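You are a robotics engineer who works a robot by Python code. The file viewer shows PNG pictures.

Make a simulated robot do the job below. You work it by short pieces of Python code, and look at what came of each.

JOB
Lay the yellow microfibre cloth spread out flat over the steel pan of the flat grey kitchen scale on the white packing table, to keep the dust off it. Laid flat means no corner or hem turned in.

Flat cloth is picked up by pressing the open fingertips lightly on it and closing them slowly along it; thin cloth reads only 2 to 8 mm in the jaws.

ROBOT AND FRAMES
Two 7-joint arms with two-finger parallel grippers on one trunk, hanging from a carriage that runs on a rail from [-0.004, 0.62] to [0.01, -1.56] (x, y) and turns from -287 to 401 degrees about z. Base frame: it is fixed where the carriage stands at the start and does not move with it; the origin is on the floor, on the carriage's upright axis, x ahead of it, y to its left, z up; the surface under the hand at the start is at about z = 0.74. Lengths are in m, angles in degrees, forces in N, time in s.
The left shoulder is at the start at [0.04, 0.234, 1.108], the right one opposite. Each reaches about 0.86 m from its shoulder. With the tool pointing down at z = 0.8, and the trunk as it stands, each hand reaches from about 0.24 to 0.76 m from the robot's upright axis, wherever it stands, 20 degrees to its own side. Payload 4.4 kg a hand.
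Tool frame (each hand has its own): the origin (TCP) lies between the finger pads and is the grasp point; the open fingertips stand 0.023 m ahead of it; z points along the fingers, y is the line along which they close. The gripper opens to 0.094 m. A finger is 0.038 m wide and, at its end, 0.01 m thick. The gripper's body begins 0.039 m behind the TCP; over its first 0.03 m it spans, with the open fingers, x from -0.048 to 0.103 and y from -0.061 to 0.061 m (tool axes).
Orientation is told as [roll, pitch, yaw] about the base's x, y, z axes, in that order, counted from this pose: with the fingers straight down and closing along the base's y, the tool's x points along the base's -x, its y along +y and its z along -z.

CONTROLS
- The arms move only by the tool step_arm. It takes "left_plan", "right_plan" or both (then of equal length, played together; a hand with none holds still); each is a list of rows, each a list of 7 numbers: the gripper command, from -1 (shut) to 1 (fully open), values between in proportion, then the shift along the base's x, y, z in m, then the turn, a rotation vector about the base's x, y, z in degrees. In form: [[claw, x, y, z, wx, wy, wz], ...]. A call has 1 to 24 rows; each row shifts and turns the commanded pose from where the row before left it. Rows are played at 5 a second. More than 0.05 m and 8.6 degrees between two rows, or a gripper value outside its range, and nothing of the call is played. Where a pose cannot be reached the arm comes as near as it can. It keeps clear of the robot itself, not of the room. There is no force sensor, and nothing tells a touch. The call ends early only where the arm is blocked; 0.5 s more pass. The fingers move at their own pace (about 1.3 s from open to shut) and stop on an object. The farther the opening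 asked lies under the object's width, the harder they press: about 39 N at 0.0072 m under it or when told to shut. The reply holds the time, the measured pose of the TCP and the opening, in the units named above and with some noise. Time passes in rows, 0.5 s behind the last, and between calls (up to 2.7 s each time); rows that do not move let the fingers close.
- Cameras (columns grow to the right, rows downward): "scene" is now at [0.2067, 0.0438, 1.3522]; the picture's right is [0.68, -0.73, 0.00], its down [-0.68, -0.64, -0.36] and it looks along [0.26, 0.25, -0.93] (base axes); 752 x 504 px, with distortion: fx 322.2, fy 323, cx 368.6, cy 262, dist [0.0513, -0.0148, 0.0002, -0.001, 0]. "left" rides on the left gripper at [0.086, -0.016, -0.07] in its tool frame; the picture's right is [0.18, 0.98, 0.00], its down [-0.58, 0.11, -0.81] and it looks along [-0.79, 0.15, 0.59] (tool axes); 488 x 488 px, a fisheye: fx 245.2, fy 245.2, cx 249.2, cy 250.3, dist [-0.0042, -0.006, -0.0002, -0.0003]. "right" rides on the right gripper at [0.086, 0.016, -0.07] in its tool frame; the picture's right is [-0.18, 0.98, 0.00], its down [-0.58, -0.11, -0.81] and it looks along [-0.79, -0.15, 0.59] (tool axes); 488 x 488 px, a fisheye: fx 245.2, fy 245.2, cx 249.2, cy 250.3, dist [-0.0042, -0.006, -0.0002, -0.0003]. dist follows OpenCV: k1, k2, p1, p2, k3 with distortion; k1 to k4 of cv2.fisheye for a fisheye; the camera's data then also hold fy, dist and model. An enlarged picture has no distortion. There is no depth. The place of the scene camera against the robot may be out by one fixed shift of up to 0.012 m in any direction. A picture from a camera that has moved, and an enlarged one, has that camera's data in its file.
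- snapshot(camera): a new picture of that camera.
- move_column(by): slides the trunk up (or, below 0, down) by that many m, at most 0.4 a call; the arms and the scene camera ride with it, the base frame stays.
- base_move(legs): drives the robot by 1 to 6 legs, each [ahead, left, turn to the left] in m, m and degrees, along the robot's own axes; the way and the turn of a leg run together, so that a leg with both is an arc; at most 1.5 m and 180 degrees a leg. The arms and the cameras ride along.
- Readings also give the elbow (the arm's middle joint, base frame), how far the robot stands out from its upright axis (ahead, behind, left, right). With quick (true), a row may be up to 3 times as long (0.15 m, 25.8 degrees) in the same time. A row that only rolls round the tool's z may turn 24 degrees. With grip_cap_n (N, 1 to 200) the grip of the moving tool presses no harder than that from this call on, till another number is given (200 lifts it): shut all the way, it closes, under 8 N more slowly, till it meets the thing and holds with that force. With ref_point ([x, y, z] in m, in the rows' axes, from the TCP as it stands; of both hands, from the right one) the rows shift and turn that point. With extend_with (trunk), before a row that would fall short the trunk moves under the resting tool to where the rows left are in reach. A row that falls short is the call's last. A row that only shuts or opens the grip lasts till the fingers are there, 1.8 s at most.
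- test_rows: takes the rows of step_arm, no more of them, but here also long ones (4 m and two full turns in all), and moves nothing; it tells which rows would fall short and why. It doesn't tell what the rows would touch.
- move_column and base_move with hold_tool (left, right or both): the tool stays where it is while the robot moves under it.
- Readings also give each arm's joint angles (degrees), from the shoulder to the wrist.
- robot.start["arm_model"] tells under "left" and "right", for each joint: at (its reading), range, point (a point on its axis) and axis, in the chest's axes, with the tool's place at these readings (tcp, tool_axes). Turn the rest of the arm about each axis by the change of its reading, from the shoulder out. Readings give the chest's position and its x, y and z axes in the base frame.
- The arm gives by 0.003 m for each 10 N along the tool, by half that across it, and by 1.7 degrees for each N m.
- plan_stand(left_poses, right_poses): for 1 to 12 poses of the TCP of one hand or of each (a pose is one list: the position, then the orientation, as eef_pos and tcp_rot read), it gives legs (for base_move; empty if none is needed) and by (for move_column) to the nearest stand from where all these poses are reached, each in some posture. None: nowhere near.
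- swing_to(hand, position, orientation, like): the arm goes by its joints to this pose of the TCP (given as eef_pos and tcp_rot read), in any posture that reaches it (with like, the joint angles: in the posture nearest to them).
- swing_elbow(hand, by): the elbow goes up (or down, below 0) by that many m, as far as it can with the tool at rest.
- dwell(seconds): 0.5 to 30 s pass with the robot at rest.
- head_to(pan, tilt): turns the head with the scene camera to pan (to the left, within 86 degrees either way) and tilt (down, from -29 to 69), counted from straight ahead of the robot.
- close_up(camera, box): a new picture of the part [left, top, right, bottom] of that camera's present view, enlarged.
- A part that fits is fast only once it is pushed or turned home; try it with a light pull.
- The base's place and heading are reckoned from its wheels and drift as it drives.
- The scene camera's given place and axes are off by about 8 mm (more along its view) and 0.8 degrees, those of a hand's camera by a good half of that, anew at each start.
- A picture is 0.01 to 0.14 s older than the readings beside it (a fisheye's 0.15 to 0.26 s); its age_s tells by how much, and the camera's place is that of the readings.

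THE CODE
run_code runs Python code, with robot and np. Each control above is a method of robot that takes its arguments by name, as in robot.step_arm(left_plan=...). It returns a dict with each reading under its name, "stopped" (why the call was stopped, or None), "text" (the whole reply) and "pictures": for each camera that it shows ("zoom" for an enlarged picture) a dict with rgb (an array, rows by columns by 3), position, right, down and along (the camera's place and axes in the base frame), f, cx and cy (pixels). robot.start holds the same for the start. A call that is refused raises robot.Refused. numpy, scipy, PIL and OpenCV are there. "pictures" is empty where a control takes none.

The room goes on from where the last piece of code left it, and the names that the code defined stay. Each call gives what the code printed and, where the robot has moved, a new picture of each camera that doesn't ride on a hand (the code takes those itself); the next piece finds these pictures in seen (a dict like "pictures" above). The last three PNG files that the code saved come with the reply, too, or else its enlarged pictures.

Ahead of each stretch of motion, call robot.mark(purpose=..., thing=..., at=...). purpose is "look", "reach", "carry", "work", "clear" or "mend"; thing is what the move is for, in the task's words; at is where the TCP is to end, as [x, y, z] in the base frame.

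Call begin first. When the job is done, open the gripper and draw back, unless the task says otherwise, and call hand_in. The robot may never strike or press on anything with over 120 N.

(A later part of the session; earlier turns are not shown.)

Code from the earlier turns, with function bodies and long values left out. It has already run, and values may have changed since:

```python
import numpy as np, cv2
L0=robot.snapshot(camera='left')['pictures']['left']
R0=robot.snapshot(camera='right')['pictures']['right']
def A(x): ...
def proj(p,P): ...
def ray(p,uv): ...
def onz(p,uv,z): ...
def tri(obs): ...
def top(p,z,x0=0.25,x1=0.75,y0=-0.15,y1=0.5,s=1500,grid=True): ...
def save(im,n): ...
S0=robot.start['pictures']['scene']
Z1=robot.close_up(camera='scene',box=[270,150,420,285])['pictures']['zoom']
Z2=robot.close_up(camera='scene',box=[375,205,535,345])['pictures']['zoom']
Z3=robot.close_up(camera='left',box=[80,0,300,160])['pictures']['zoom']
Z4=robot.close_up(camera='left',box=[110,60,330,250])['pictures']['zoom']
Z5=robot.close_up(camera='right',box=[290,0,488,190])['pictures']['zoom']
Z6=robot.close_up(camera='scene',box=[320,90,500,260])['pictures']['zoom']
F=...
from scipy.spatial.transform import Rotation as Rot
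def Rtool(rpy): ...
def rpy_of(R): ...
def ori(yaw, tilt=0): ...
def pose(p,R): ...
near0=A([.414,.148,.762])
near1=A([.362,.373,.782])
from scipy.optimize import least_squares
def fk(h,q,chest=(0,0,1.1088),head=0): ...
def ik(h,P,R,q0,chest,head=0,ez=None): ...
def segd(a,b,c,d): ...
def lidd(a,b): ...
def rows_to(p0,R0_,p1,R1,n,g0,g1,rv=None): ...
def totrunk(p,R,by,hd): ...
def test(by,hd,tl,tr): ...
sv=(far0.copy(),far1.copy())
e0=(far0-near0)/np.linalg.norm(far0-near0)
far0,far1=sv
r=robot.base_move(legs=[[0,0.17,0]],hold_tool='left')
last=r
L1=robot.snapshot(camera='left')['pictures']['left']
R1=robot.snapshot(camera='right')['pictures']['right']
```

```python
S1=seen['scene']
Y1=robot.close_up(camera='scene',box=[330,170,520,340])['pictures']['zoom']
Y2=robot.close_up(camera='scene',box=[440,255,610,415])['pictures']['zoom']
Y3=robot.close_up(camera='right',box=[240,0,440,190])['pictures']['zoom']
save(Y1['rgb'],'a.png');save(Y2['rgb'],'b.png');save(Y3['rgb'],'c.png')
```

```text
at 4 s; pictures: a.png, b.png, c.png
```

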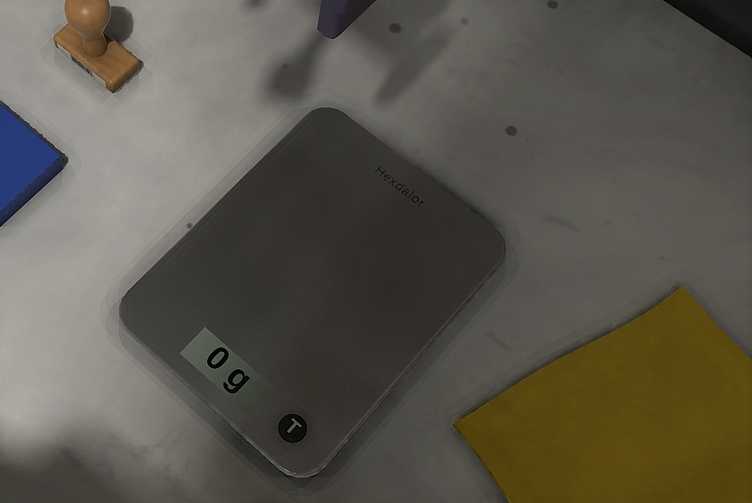

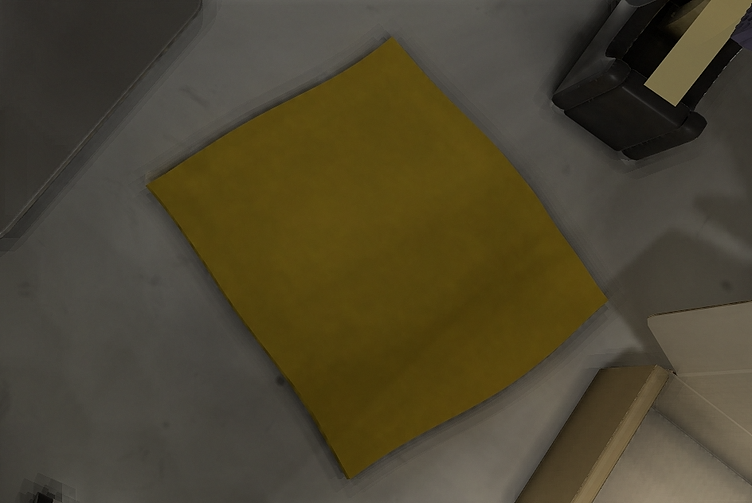

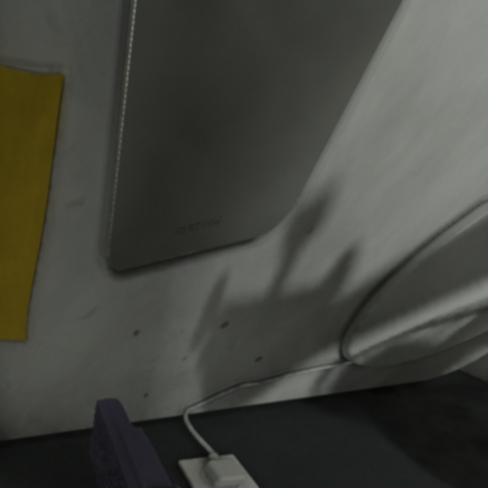

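```python
def gcmd(w): return float(np.clip(2*w/0.094-1,-1,1))
def mkrows(states):
    # states: list of (pos, R, grip); first is the present one
    out=[]
    for (p0,Ra,_),(p1,Rb,g) in zip(states[:-1],states[1:]):
        out.append([float(g)]+[float(v) for v in A(p1)-A(p0)]+[float(v) for v in np.degrees(Rot.from_matrix(Rb@Ra.T).as_rotvec())])
    return out
def sm(s): s=np.clip(s,0,1);return s*s*(3-2*s)
def cur(h): return A(last[h+'_eef_pos']),Rtool(last[h+'_tcp_rot'])
def show(r):
    print(r['t'],r['stopped'])
    for h in('left','right'): print(h,r[h+'_eef_pos'],r[h+'_tcp_rot'],r[h+'_finger_gap'],r[h+'_joint angles'],r[h+'_elbow'])
    print('chest',r['chest position'])
pl,Rl=cur('left');pr,Rr=cur('right')
hl=A([.556,.108,.825]);hr=A([.414,.150,.825]);N=24
SL=[(pl,Rl,1)];SR=[(pr,Rr,1)]
for i in range(1,N+1):
    s=i/N
    p=pl+(hl-pl)*sm(s);p[2]=pl[2]+(hl[2]-pl[2])*sm(s)
    SL.append((p,ori(-197*s),1+(gcmd(.055)-1)*s))
    q=pr+(hr-pr)*sm(s/.5);q[2]=pr[2]+(hr[2]-pr[2])*sm((s-.1)/.9)
    SR.append((q,ori(-17*sm(s)),1+(gcmd(.055)-1)*s))
LP,RP=mkrows(SL),mkrows(SR)
t=robot.test_rows(left_plan=LP,right_plan=RP)['text'];print(t)
if t.startswith('every'):
    robot.mark(purpose='reach',thing='yellow microfibre cloth',at=[0.556,0.104,0.762])
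    last=robot.step_arm(left_plan=LP,right_plan=RP);show(last)
    CL,CR=SL[-1],SR[-1]
    L2=robot.snapshot(camera='left')['pictures']['left'];R2=robot.snapshot(camera='right')['pictures']['right']
    save(L2['rgb'],'a.png');save(R2['rgb'],'b.png')
```

```text
every row is in reach
9.3 None
left [0.5568, 0.1082, 0.8256] [-0.2, -0.1, 162.9] 0.0549 [76.5, 3.4, -89.6, 70.4, 77.3, -85.4, -129.7] [0.4064, 0.3925, 1.0206]
right [0.415, 0.1496, 0.8248] [-0.3, -0.1, -16.9] 0.0543 [72.4, 21.9, -90.2, 111.2, 72.3, -89.8, 106.3] [0.3821, -0.1756, 1.0006]
chest [-0.0021, 0.1693, 1.1086]
at 9 s; pictures: scene, a.png, b.png
```

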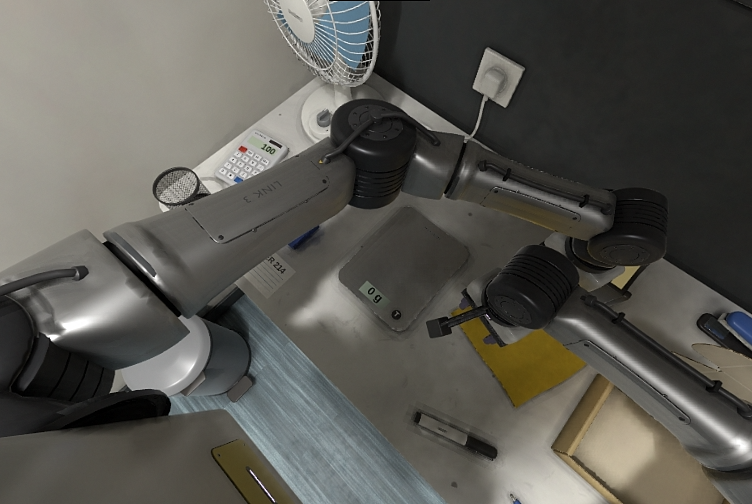

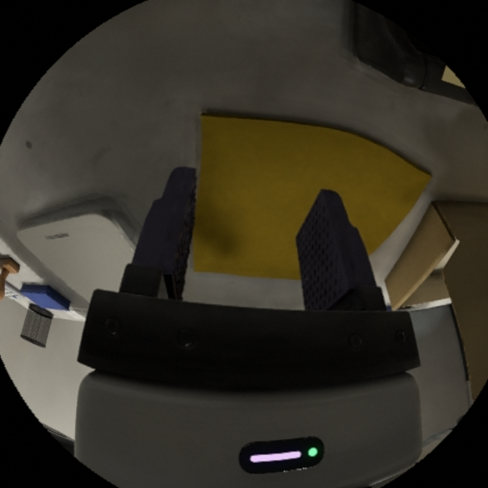

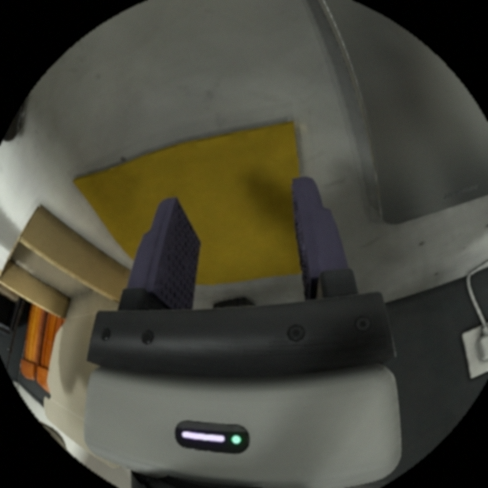

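```python
def bright(im,g=None):
    im=im.astype(float);g=g or 235/np.percentile(im,99);return np.clip(im*g,0,255).astype(np.uint8)
def up(im,k=2): return cv2.resize(im,None,fx=k,fy=k,interpolation=cv2.INTER_CUBIC)
X1=robot.close_up(camera='left',box=[170,90,350,300])['pictures']['zoom']
X2=robot.close_up(camera='right',box=[150,100,350,300])['pictures']['zoom']
X3=robot.close_up(camera='left',box=[0,120,160,290])['pictures']['zoom']
save(up(bright(X1['rgb'])),'a.png');save(up(bright(X2['rgb'])),'b.png');save(up(bright(X3['rgb'])),'c.png')
```

```text
at 9 s; pictures: a.png, b.png, c.png
```

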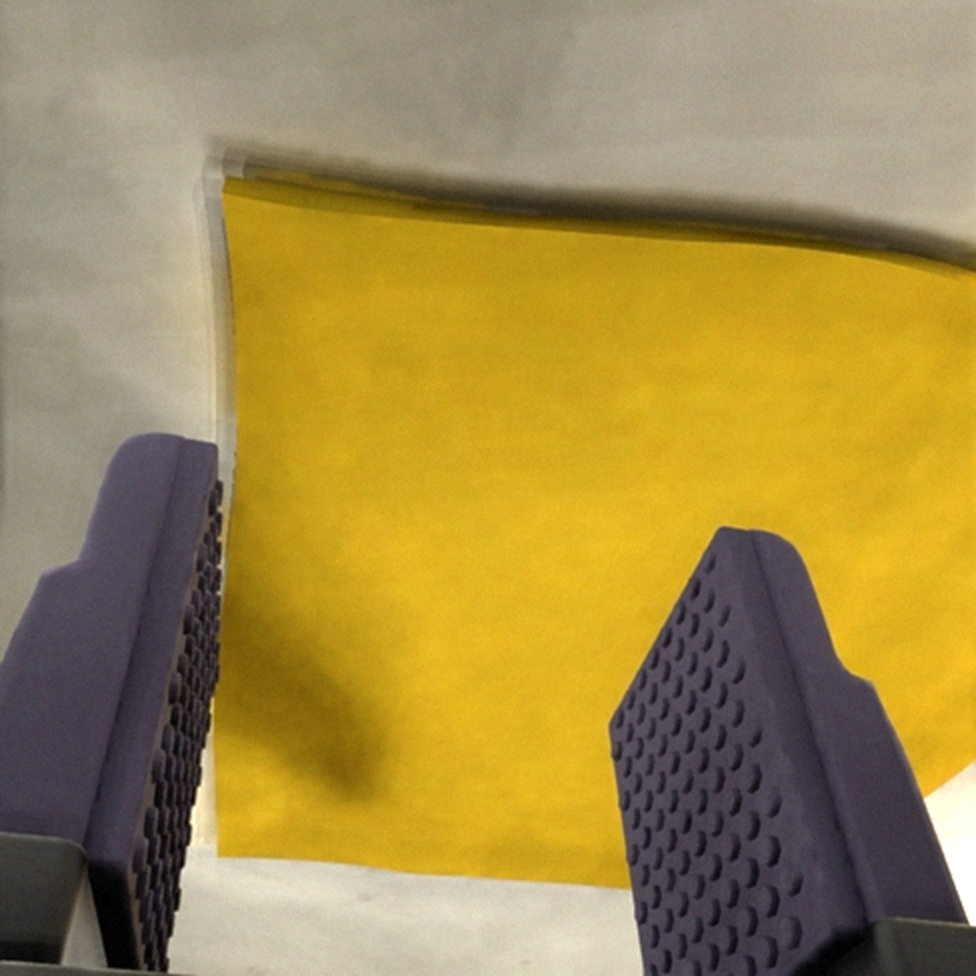

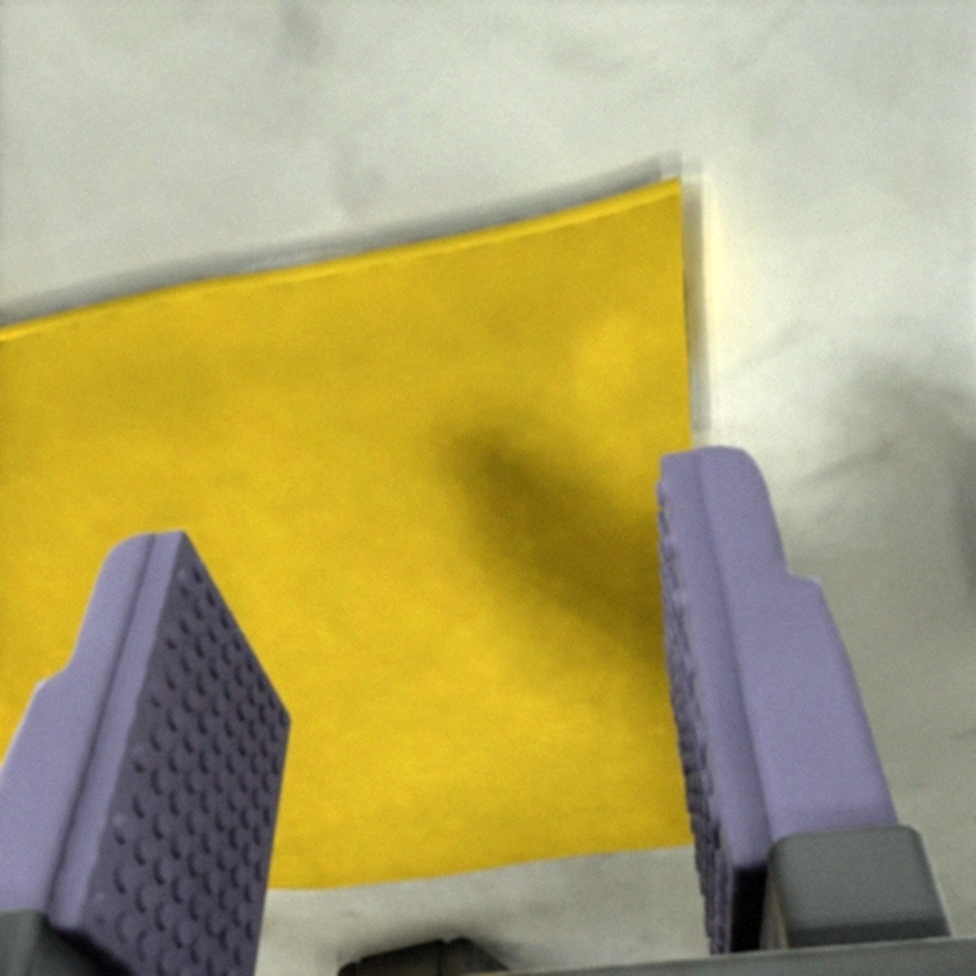

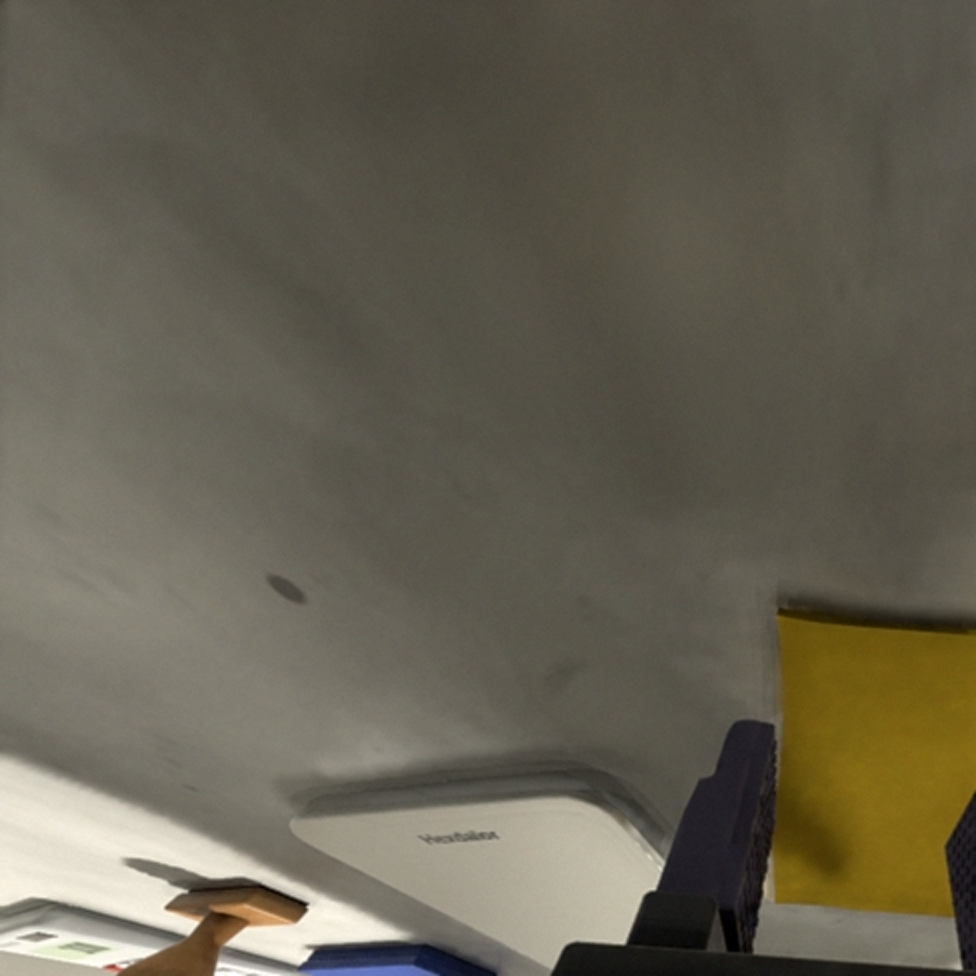

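```python
X4=robot.close_up(camera='right',box=[280,20,488,240])['pictures']['zoom']
X5=robot.close_up(camera='right',box=[60,110,180,230])['pictures']['zoom']
X6=robot.close_up(camera='left',box=[370,120,470,220])['pictures']['zoom']
save(up(bright(X4['rgb'])),'a.png');save(up(bright(X5['rgb'])),'b.png');save(up(bright(X6['rgb'])),'c.png')
```

```text
at 9 s; pictures: a.png, b.png, c.png
```

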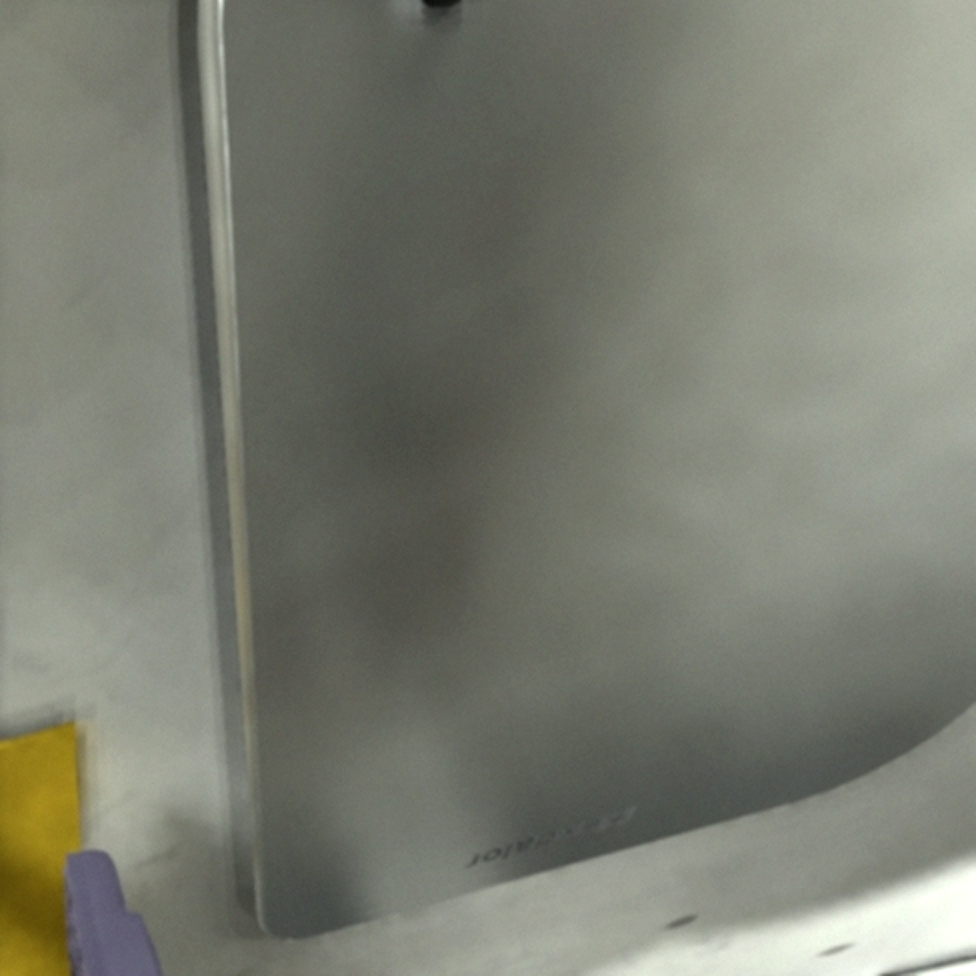

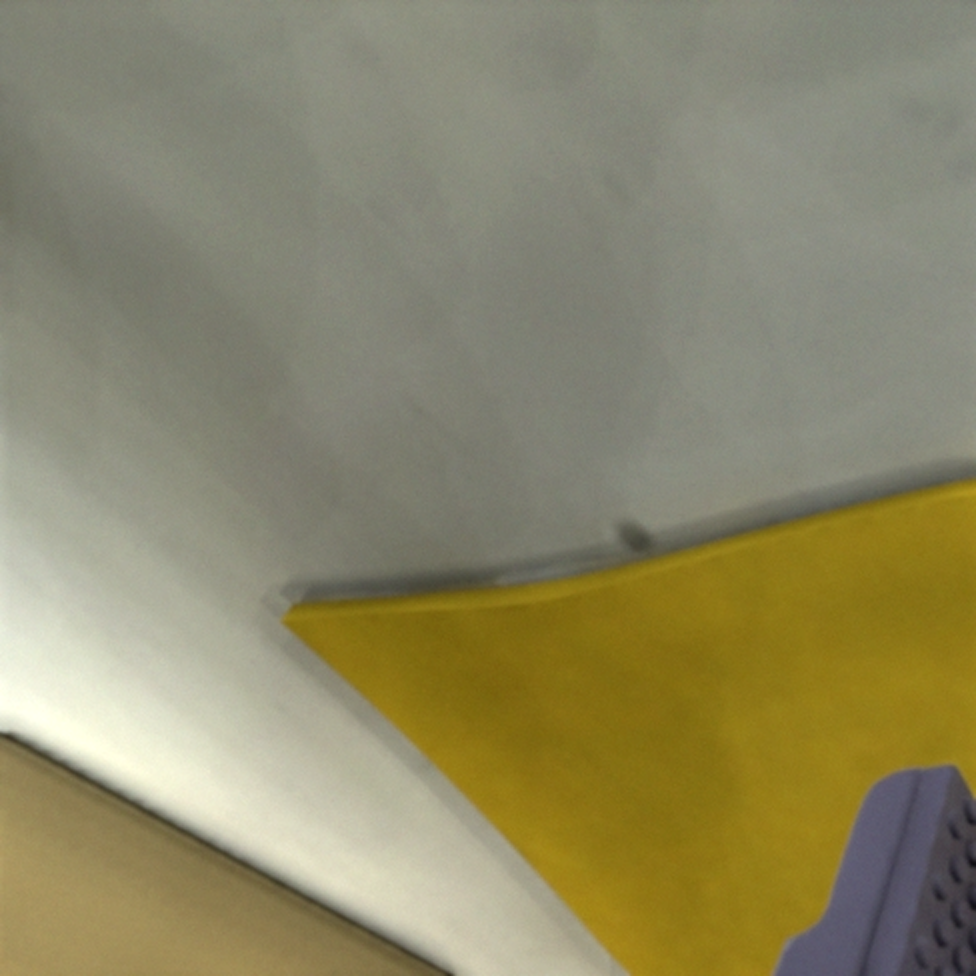

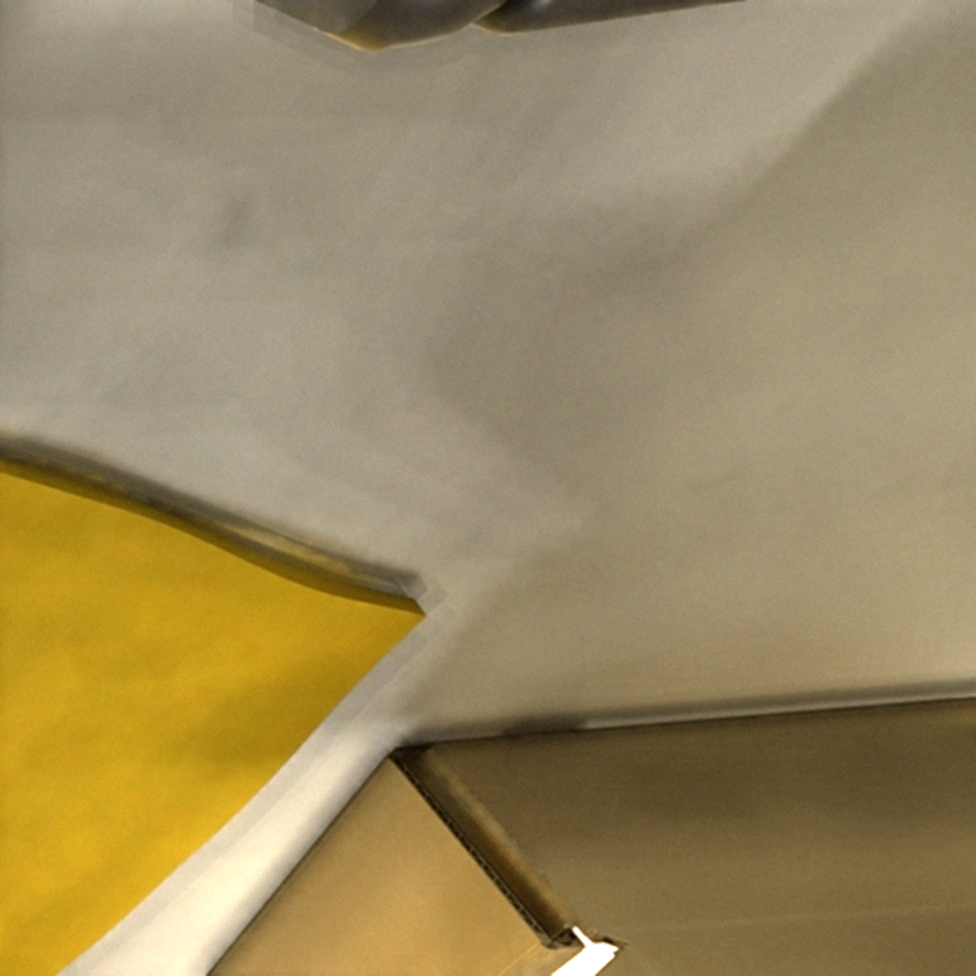

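```python
def h(u,v): return ((u+.5)/2-.5,(v+.5)/2-.5)
cams={'S':[Z1,Z2,Z6,Y1,Y2],'L':[Z3,Z4,X1,X3,X6],'R':[Z5,Y3,X2,X4,X5]}
def camof(p):
    for k,v in cams.items():
        if any(p is q for q in v): return k
OBS={'s1':F['s1']+[(Y1,(511.5,130.5)),(Y3,(136,333)),(X3,h(286,588))],
's2':F['s2']+[(Y1,(395,28)),(Y3,(224.5,325)),(X4,h(683,921))],
's3':F['s3']+[(Y1,(552.5,4.5)),(Y3,(146,395))],
's4':F['s4']+[(Y3,(259,358.5)),(X4,h(837,949))],
's5':[(Z2,(246.5,381.5)),(Y2,(280.5,381)),(X5,h(633,537))],
's6':[(Z4,(352,29)),(Y1,(189,226)),(Z3,(435,191))],
'logo':F['logo']+[(Z1,(472,131)),(Y1,(400,186.5)),(Y3,(198,226)),(X3,h(459,838)),(X4,h(557,839))],
'FL':[(Z2,(392,39)),(Y2,(392,36)),(Z3,(239,318)),(Z5,(112,351)),(Y3,(25,341)),(X1,h(223,194)),(X2,h(694,845))],
'NL':[(Z2,(121,186)),(Y2,(147,184)),(Z3,(205,143)),(Y3,(63,75)),(X1,h(218,856)),(X2,h(681,191))],
'NR':[(Z2,(309,474)),(Y2,(350,478)),(X5,h(284,621))],
'FR':[(Z2,(595,298)),(Y2,(608,299)),(X6,h(427,615))],
'd1':[(Z1,(276,383)),(Z3,(289,38))],'d2':[(Z1,(199,316)),(Z3,(374,69)),(Y1,(180,352))],
}
def corr(p,e):
    M=np.stack([A(p['right']),A(p['down']),A(p['along'])],1)
    q=dict(p);q['position']=A(p['position'])+M@e[:3]
    M2=M@Rot.from_rotvec(e[3:6]).as_matrix();q['right'],q['down'],q['along']=M2.T
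    return q
names=list(OBS);pics=[p for v in cams.values() for p in v]
grp=lambda p: 0 if any(p is q for q in (Z1,Z2,Z6,Z3,Z4,Z5)) else 1
def unpack(x):
    E={k:x[6*i:6*i+6] for i,k in enumerate('SLR')};d=x[18:21];P=x[21:].reshape(-1,3);return E,d,P
def res(x):
    E,d,P=unpack(x);o=[]
    for n,X in zip(names,P):
        for p,uv in OBS[n]:
            q=corr(p,E[camof(p)]);Xp=X+(d*[1,1,0] if grp(p)==0 else 0)
            dist=np.linalg.norm(Xp-q['position']);dd=ray(q,uv);v=(Xp-q['position'])
            w=0.0005+dist*0.0012
            if n=='logo': w*=1.5
            o+=list((v-dd*(v@dd))/w)
    for k,s in zip('SLR',(1.0,.55,.55)): o+=list(E[k][:3]/(.007*s))+list(E[k][3:]/np.radians(.6*s))
    o+=list(d/.002)
    zt=[P[i][2] for i,n in enumerate(names) if n[0]=='s'];o+=list((A(zt)-np.mean(zt))/.0004)
    zc=[P[i][2] for i,n in enumerate(names) if n in('FL','NL','FR','NR')];o+=list((A(zc)-np.mean(zt)-.0035)/.0015)
    zp=[P[i][2] for i,n in enumerate(names) if n in('logo','d1','d2')];o+=list((A(zp)-np.mean(zp))/.0007)
    return A(o)
x0=np.concatenate([np.zeros(21)]+[tri(OBS[n])[0] for n in names])
s=least_squares(res,x0,loss='soft_l1');E,d,P=unpack(s.x)
cov=np.linalg.inv(s.jac.T@s.jac);sd=np.sqrt(np.diag(cov))[21:].reshape(-1,3)
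print('rms',np.sqrt(np.mean(s.fun**2)),'drift',d)
for k in E: print(k,(E[k][:3]*1000).round(1),np.degrees(E[k][3:]).round(2))
PT=dict(zip(names,P))
np.set_printoptions(precision=4)
for n,X,e in zip(names,P,sd): print(n,X,(e*1000).round(1))
# check with the fingertips
for hn,X,k,uvs in(('left',X1,'L',[(217,445),(722,527),(609,724)]),('right',X2,'R',[(663,457),(184,532),(291,718)])):
    p,R=cur(hn)
    for q in (X,corr(X,E[k])):
        print(hn,[ (R.T@(onz(q,h(*uv),p[2]-.023)-p)*1000).round(1) for uv in uvs])
```

```text
rms 1.9017205810304216 drift [-0.  0.  0.]
S [ 4.2  1.5 -3. ] [ 0.08 -0.37  0.44]
L [-0.6  1.   5.1] [-0.31  0.15 -0.25]
R [ 3.1 -0.6 -1.7] [0.16 0.12 0.27]
s1 [0.6063 0.2896 0.7438] [0.9 0.8 3.1]
s2 [0.618  0.4072 0.7439] [1.1 1.  3.1]
s3 [0.7158 0.3323 0.7439] [1.4 1.1 3.1]
s4 [0.6804 0.4856 0.744 ] [1.6 1.3 3.1]
s5 [0.3695 0.0664 0.744 ] [1.6 1.5 3.1]
s6 [0.3931 0.4096 0.744 ] [1.  1.1 3.1]
logo [0.5071 0.318  0.7622] [0.9 0.9 3.2]
FL [0.5842 0.1337 0.7492] [1.3 1.  3.1]
NL [0.4064 0.1887 0.7479] [1.1 1.  3.1]
NR [0.3529 0.0117 0.7484] [1.8 1.9 3.4]
FR [ 0.5313 -0.0431  0.7484] [1.9 1.8 3.2]
d1 [0.3403 0.2868 0.7619] [2.1 1.4 3.3]
d2 [0.3213 0.3467 0.7616] [2.1 1.2 3.3]
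left [array([ 20.3, -26.9,  23.1]), array([20.1, 33.2, 22.8]), array([-18.4,  32.4,  22.9])]
left [array([ 16.3, -26.2,  23.1]), array([16.5, 32.7, 22.9]), array([-21.4,  32.2,  22.9])]
right [array([14.3, 22.3, 22.9]), array([ 14. , -37.3,  23.2]), array([-24.6, -37.1,  23.2])]
right [array([15.3, 26.2, 22.8]), array([ 15.3, -33.5,  23.1]), array([-23.3, -33.3,  23.2])]
at 9 s; pictures: none, as the robot has not moved
```

```python
def crop(p,c,r=16,k=14):
    im=bright(p['rgb'][c[1]-r:c[1]+r,c[0]-r:c[0]+r]);im=cv2.resize(im,None,fx=k,fy=k,interpolation=cv2.INTER_CUBIC)
    for i in range(0,2*r,4):
        cv2.putText(im,str(c[0]-r+i),(int((i+.5)*k)-10,10),0,.35,(255,0,0),1);cv2.line(im,(int((i+.5)*k),12),(int((i+.5)*k),20),(255,0,0),1)
        cv2.putText(im,str(c[1]-r+i),(0,int((i+.5)*k)+4),0,.35,(255,0,0),1);cv2.line(im,(24,int((i+.5)*k)),(32,int((i+.5)*k)),(255,0,0),1)
    return im
# finger travel between the two openings, by template matching in the tip plane
def tipview(p,st,hn,sgn,gap,e,zt=.023,s=10000):
    P0=A(st[hn+'_eef_pos']);R=Rtool(st[hn+'_tcp_rot'])
    yy,xx=np.meshgrid(sgn*(gap/2+.004)+np.arange(-120,120)/s,.019+np.arange(80,-80,-1)/s)
    Q=np.stack([xx.ravel(),yy.ravel(),np.full(xx.size,zt)],-1)@R.T+P0
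    uv=proj(corr(p,e),Q).reshape(160,240,2).astype(np.float32)
    im=bright(cv2.remap(np.ascontiguousarray(p['rgb']),uv[...,0],uv[...,1],cv2.INTER_CUBIC))
    cv2.line(im,(0,80),(240,80),(255,0,0),1);cv2.line(im,(120-sgn*40,0),(120-sgn*40,160),(255,0,0),1)
    return im
rows=[]
for hn,k,a,b in(('left','L',L0,L2),('right','R',R0,R2)):
    for p,st in((a,robot.start),(b,last)):
        rows.append(np.hstack([tipview(p,st,hn,sg,st[hn+'_finger_gap'],np.zeros(6)) for sg in(-1,1)]))
save(up(np.vstack(rows)),'a.png')
```

```text
at 9 s; pictures: a.png
```

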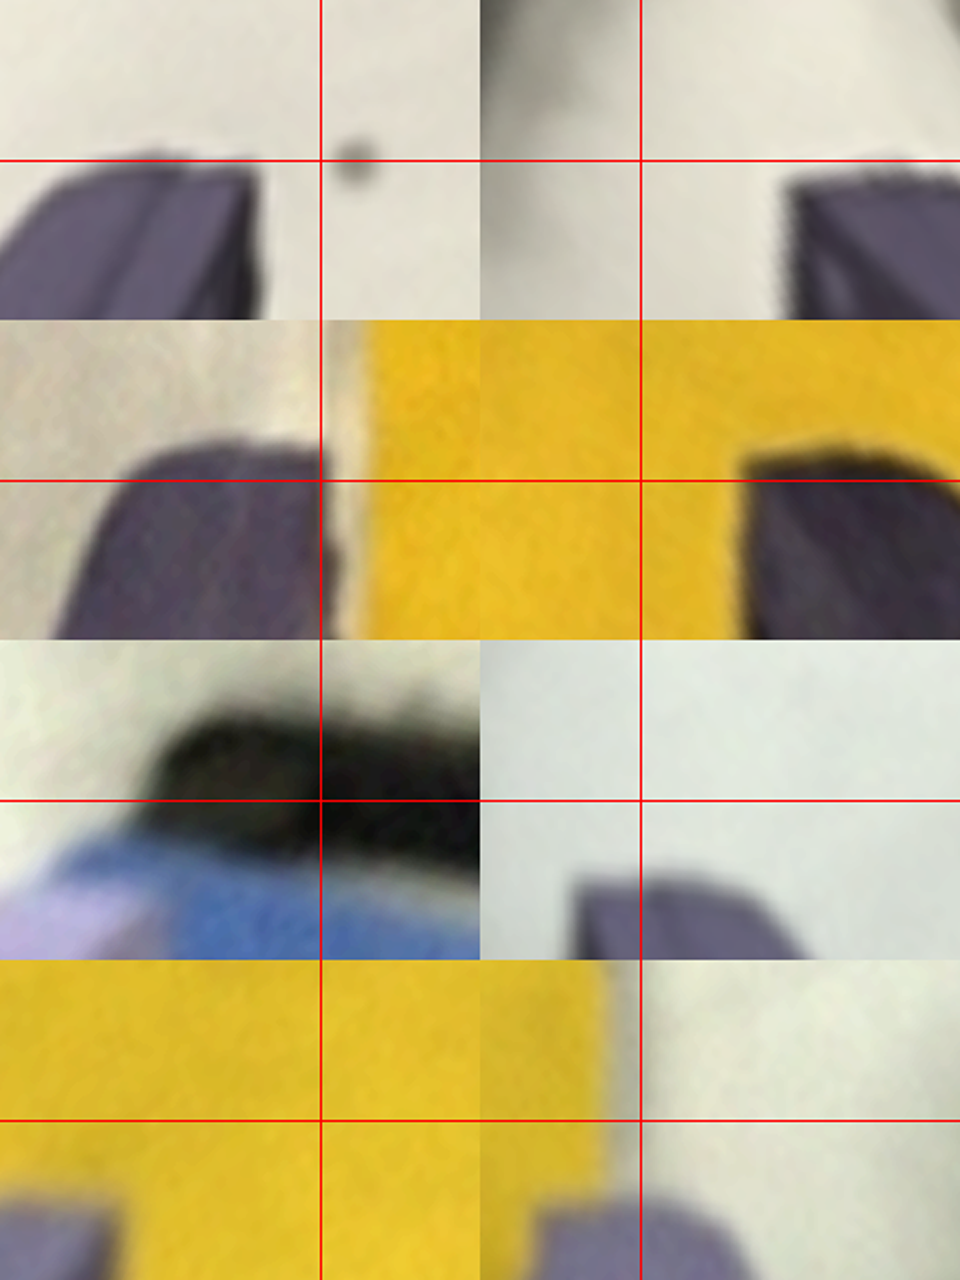

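```python
OBS['d1']=[(Z1,(307,351)),(Z3,(289,38))];OBS['d2']=[(Z1,(232,287)),(Z3,(374,69)),(Y1,(205,327))]
OBS['T']=[(Z1,(325,396)),(Y1,(293,427))]
names=list(OBS)
hov={k:cur(k) for k in('left','right')}
TIP=[('left',X1,'L',(217,445),(1,-1)),('left',X1,'L',(722,527),(1,1)),('left',X1,'L',(609,724),(-1,1)),
     ('right',X2,'R',(663,457),(1,1)),('right',X2,'R',(184,532),(1,-1)),('right',X2,'R',(291,718),(-1,-1))]
def res2(x):
    o=list(res(x[:-2]));E,d,P=unpack(x[:-2]);hw,dg=x[-2:]
    for hn,X,k,uv,(sx,sy) in TIP:
        p,R=hov[hn];Q=p+R@A([sx*hw,sy*(.0273+dg),.023]);q=corr(X,E[k]);dd=ray(q,h(*uv));v=Q-q['position']
        o+=list((v-dd*(v@dd))/.0006)
    o+=[(hw-.0187)/.0005,(dg-.0015)/.001]
    return A(o)
x0=np.concatenate([np.zeros(21)]+[tri(OBS[n])[0] for n in names]+[[.019,.001]])
s=least_squares(res2,x0,loss='soft_l1');E,d,P=unpack(s.x[:-2]);PT=dict(zip(names,P))
cov=np.linalg.inv(s.jac.T@s.jac);sd=np.sqrt(np.diag(cov))[21:-2].reshape(-1,3)
print('rms',np.sqrt(np.mean(s.fun**2)),s.x[-2:])
for k in E: print(k,(E[k][:3]*1000).round(1),np.degrees(E[k][3:]).round(2))
for n,X,e in zip(names,P,sd): print(n,X,(e*1000).round(1))
zc=np.mean([PT[k][2] for k in('FL','NL')]);zp=np.mean([PT[k][2] for k in('logo','d1','d2')]);print(zc,zp)
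ev=PT['FL']-PT['NL'];ev[2]=0;ev/=np.linalg.norm(ev);nv=A([-ev[1],ev[0],0]);yaw0=np.degrees(np.arctan2(ev[1],ev[0]));print(yaw0,np.linalg.norm(PT['FL']-PT['NL']))
gN=PT['NL']+.022*ev-.044*nv;gF=PT['FL']-.022*ev-.044*nv;print(gN,gF)
def topd(p,zz,**kw):
    k=dict(x0=.33,x1=.61,y0=-.06,y1=.22,s=2500);k.update(kw);im=bright(top(p,zz,**k))
    for g in(gN,gF):
        for sg in(-1,1):
            Q=[g+a*.019*ev+sg*b*nv for a,b in((1,.029),(-1,.029),(-1,.039),(1,.039))]
            cv2.polylines(im,[np.int32([[(k['y1']-q[1])*k['s'],(k['x1']-q[0])*k['s']] for q in Q])],True,(255,0,255),1)
    return im
save(np.hstack([topd(corr(L2,E['L']),zc),topd(corr(R2,E['R']),zc)]),'a.png')
save(np.hstack([bright(top(corr(q,E['S']),zp,x0=.28,x1=.56,y0=.2,y1=.44,s=2500)) for q in(Z1,Y1)]),'b.png')
```

```text
rms 0.432986981203401 [0.0184 0.0011]
S [1.4 4.3 2.1] [ 0.21 -0.18  0.27]
L [-4.  -1.9  7.6] [-0.32  0.58 -0.08]
R [ 5.7 -4.1  0.1] [0.11 0.02 0.2 ]
s1 [0.606  0.2908 0.7403] [0.7 0.8 1. ]
s2 [0.6178 0.4084 0.7403] [1.1 0.9 1. ]
s3 [0.7156 0.3338 0.7403] [1.3 1.  1.1]
s4 [0.6802 0.4867 0.7403] [1.5 1.3 1. ]
s5 [0.3699 0.0682 0.7403] [0.9 1.1 1. ]
s6 [0.3934 0.4095 0.7403] [0.9 0.8 1.1]
logo [0.5067 0.3187 0.7596] [0.8 0.9 1.3]
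FL [0.5842 0.1357 0.7457] [0.7 0.6 1. ]
NL [0.4067 0.1903 0.7444] [0.6 0.7 1. ]
NR [0.3534 0.0132 0.7445] [1.1 1.5 1.5]
FR [ 0.5315 -0.0415  0.7451] [1.1 1.4 1.3]
d1 [0.3431 0.2872 0.76  ] [1.  1.2 1.6]
d2 [0.3423 0.3465 0.7597] [0.9 1.  1.6]
T [0.3315 0.2618 0.7618] [1.8 1.9 6.8]
0.7450590217953866 0.7597675493990766
-17.104334226073895 0.18566756593327824
[0.4148 0.1417 0.7444] [0.5502 0.1001 0.7457]
at 9 s; pictures: a.png, b.png
```

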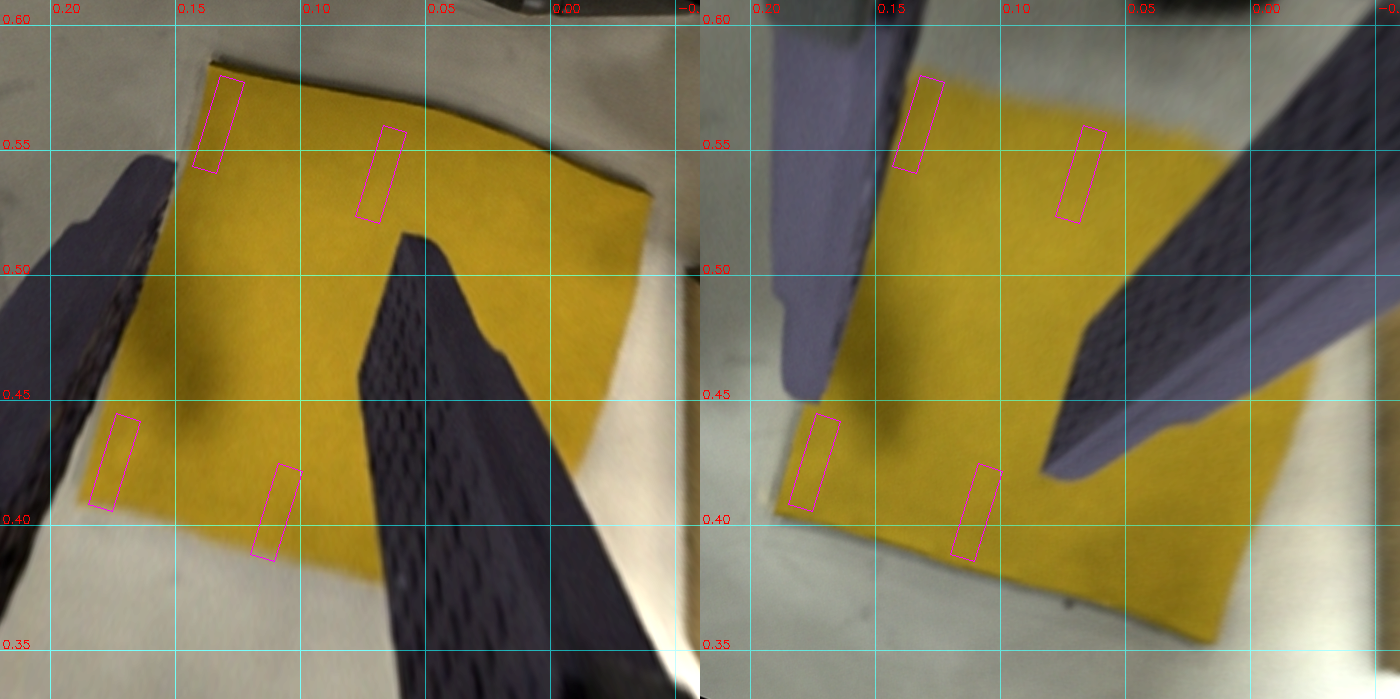

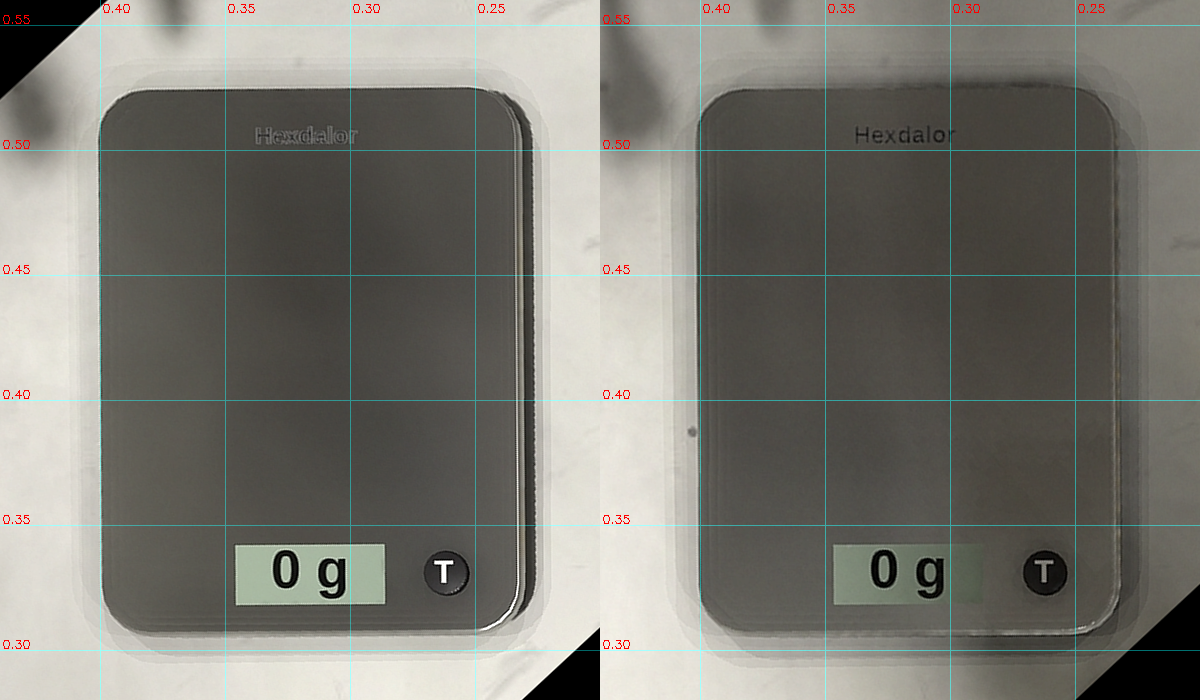

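```python
g0=gcmd(.055)
def line(C,p1,R1,g1,ss):
    p0,Ra,ga=C;rv=Rot.from_matrix(R1@Ra.T).as_rotvec()
    return [(p0+(A(p1)-p0)*s,Rot.from_rotvec(rv*s).as_matrix()@Ra,ga+(g1-ga)*s) for s in ss]
def go(SL,SR,**kw):
    global last,CL,CR
    LP,RP=mkrows([CL]+SL),mkrows([CR]+SR)
    t=robot.test_rows(left_plan=LP,right_plan=RP)['text']
    if not t.startswith('every'): print('NOT RUN',t);return False
    last=robot.step_arm(left_plan=LP,right_plan=RP,**kw);CL,CR=SL[-1],SR[-1];show(last)
    print('off L',((A(last['left_eef_pos'])-CL[0])*1000).round(1),'R',((A(last['right_eef_pos'])-CR[0])*1000).round(1));return True
def shots(box=[150,110,360,320]):
    global XL,XR
    XL=robot.close_up(camera='left',box=box)['pictures']['zoom'];XR=robot.close_up(camera='right',box=[490-box[2],box[1],490-box[0],box[3]])['pictures']['zoom']
    save(up(np.hstack([bright(XL['rgb']),bright(XR['rgb'])]),1.5),'a.png')
tF=A([.5505,.0990,.765]);tN=A([.4145,.1410,.765])
def desc(C,t):
    out=[]
    for s,sx in zip([.12,.35,.6,.78,.88,.94,.98,1],[.3,.65,.9,1,1,1,1,1]):
        p=C[0]+(t-C[0])*A([sx,sx,s]);out.append((p,C[1],C[2]))
    return out
robot.mark(purpose='reach',thing='yellow microfibre cloth',at=tF.tolist())
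go(desc(CL,tF),desc(CR,tN));shots()
```

```text
11.2 None
left [0.5523, 0.0992, 0.7675] [-0.2, 0.0, 163.0] 0.0549 [72.5, 0.9, -92.9, 65.6, 75.2, -80.2, -130.6] [0.3959, 0.3786, 0.9947]
right [0.4153, 0.1398, 0.7673] [-0.2, -0.2, -16.9] 0.0543 [67.4, 22.7, -93.3, 107.9, 66.4, -85.5, 103.7] [0.3693, -0.1791, 0.9682]
chest [-0.001, 0.1697, 1.1082]
off L [1.8 0.2 2.5] R [ 0.8 -1.2  2.3]
at 11 s; pictures: scene, a.png
```

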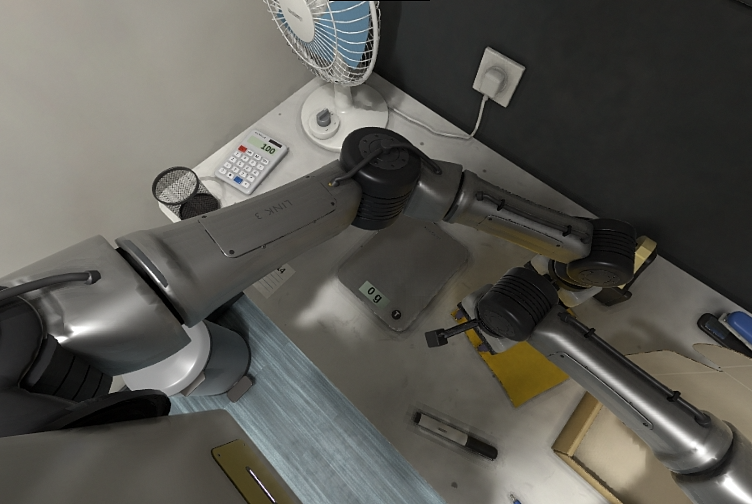

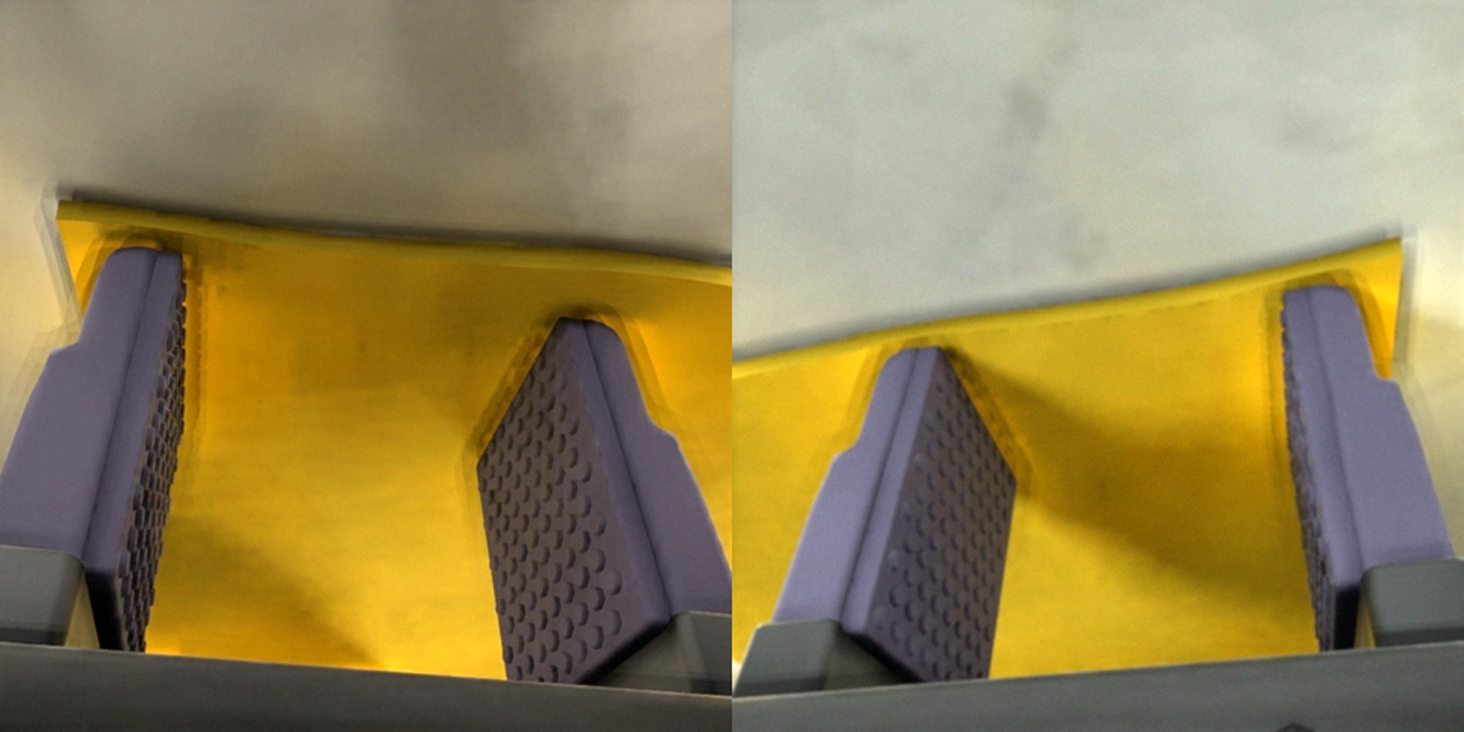

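```python
robot.mark(purpose='reach',thing='yellow microfibre cloth',at=tF.tolist())
ss=np.arange(1,13)/12
go(line(CL,CL[0],CL[1],-1,ss),line(CR,CR[0],CR[1],-1,ss));shots()
save(np.hstack([bright(robot.snapshot(camera=c)['pictures'][c]['rgb']) for c in('left','right')]),'b.png')
```

```text
20.8 None
left [0.5526, 0.0988, 0.7675] [-0.3, 0.0, 162.9] 0.0086 [72.5, 0.8, -92.9, 65.6, 75.1, -80.3, -130.6] [0.3939, 0.3789, 0.9922]
right [0.4165, 0.1402, 0.7675] [0.2, -0.3, -16.8] 0.0047 [67.4, 22.7, -93.2, 108.1, 66.1, -85.4, 103.8] [0.3697, -0.1795, 0.9673]
chest [-0.0006, 0.1697, 1.108]
off L [ 2.1 -0.2  2.5] R [ 2.  -0.8  2.5]
at 21 s; pictures: scene, a.png, b.png
```

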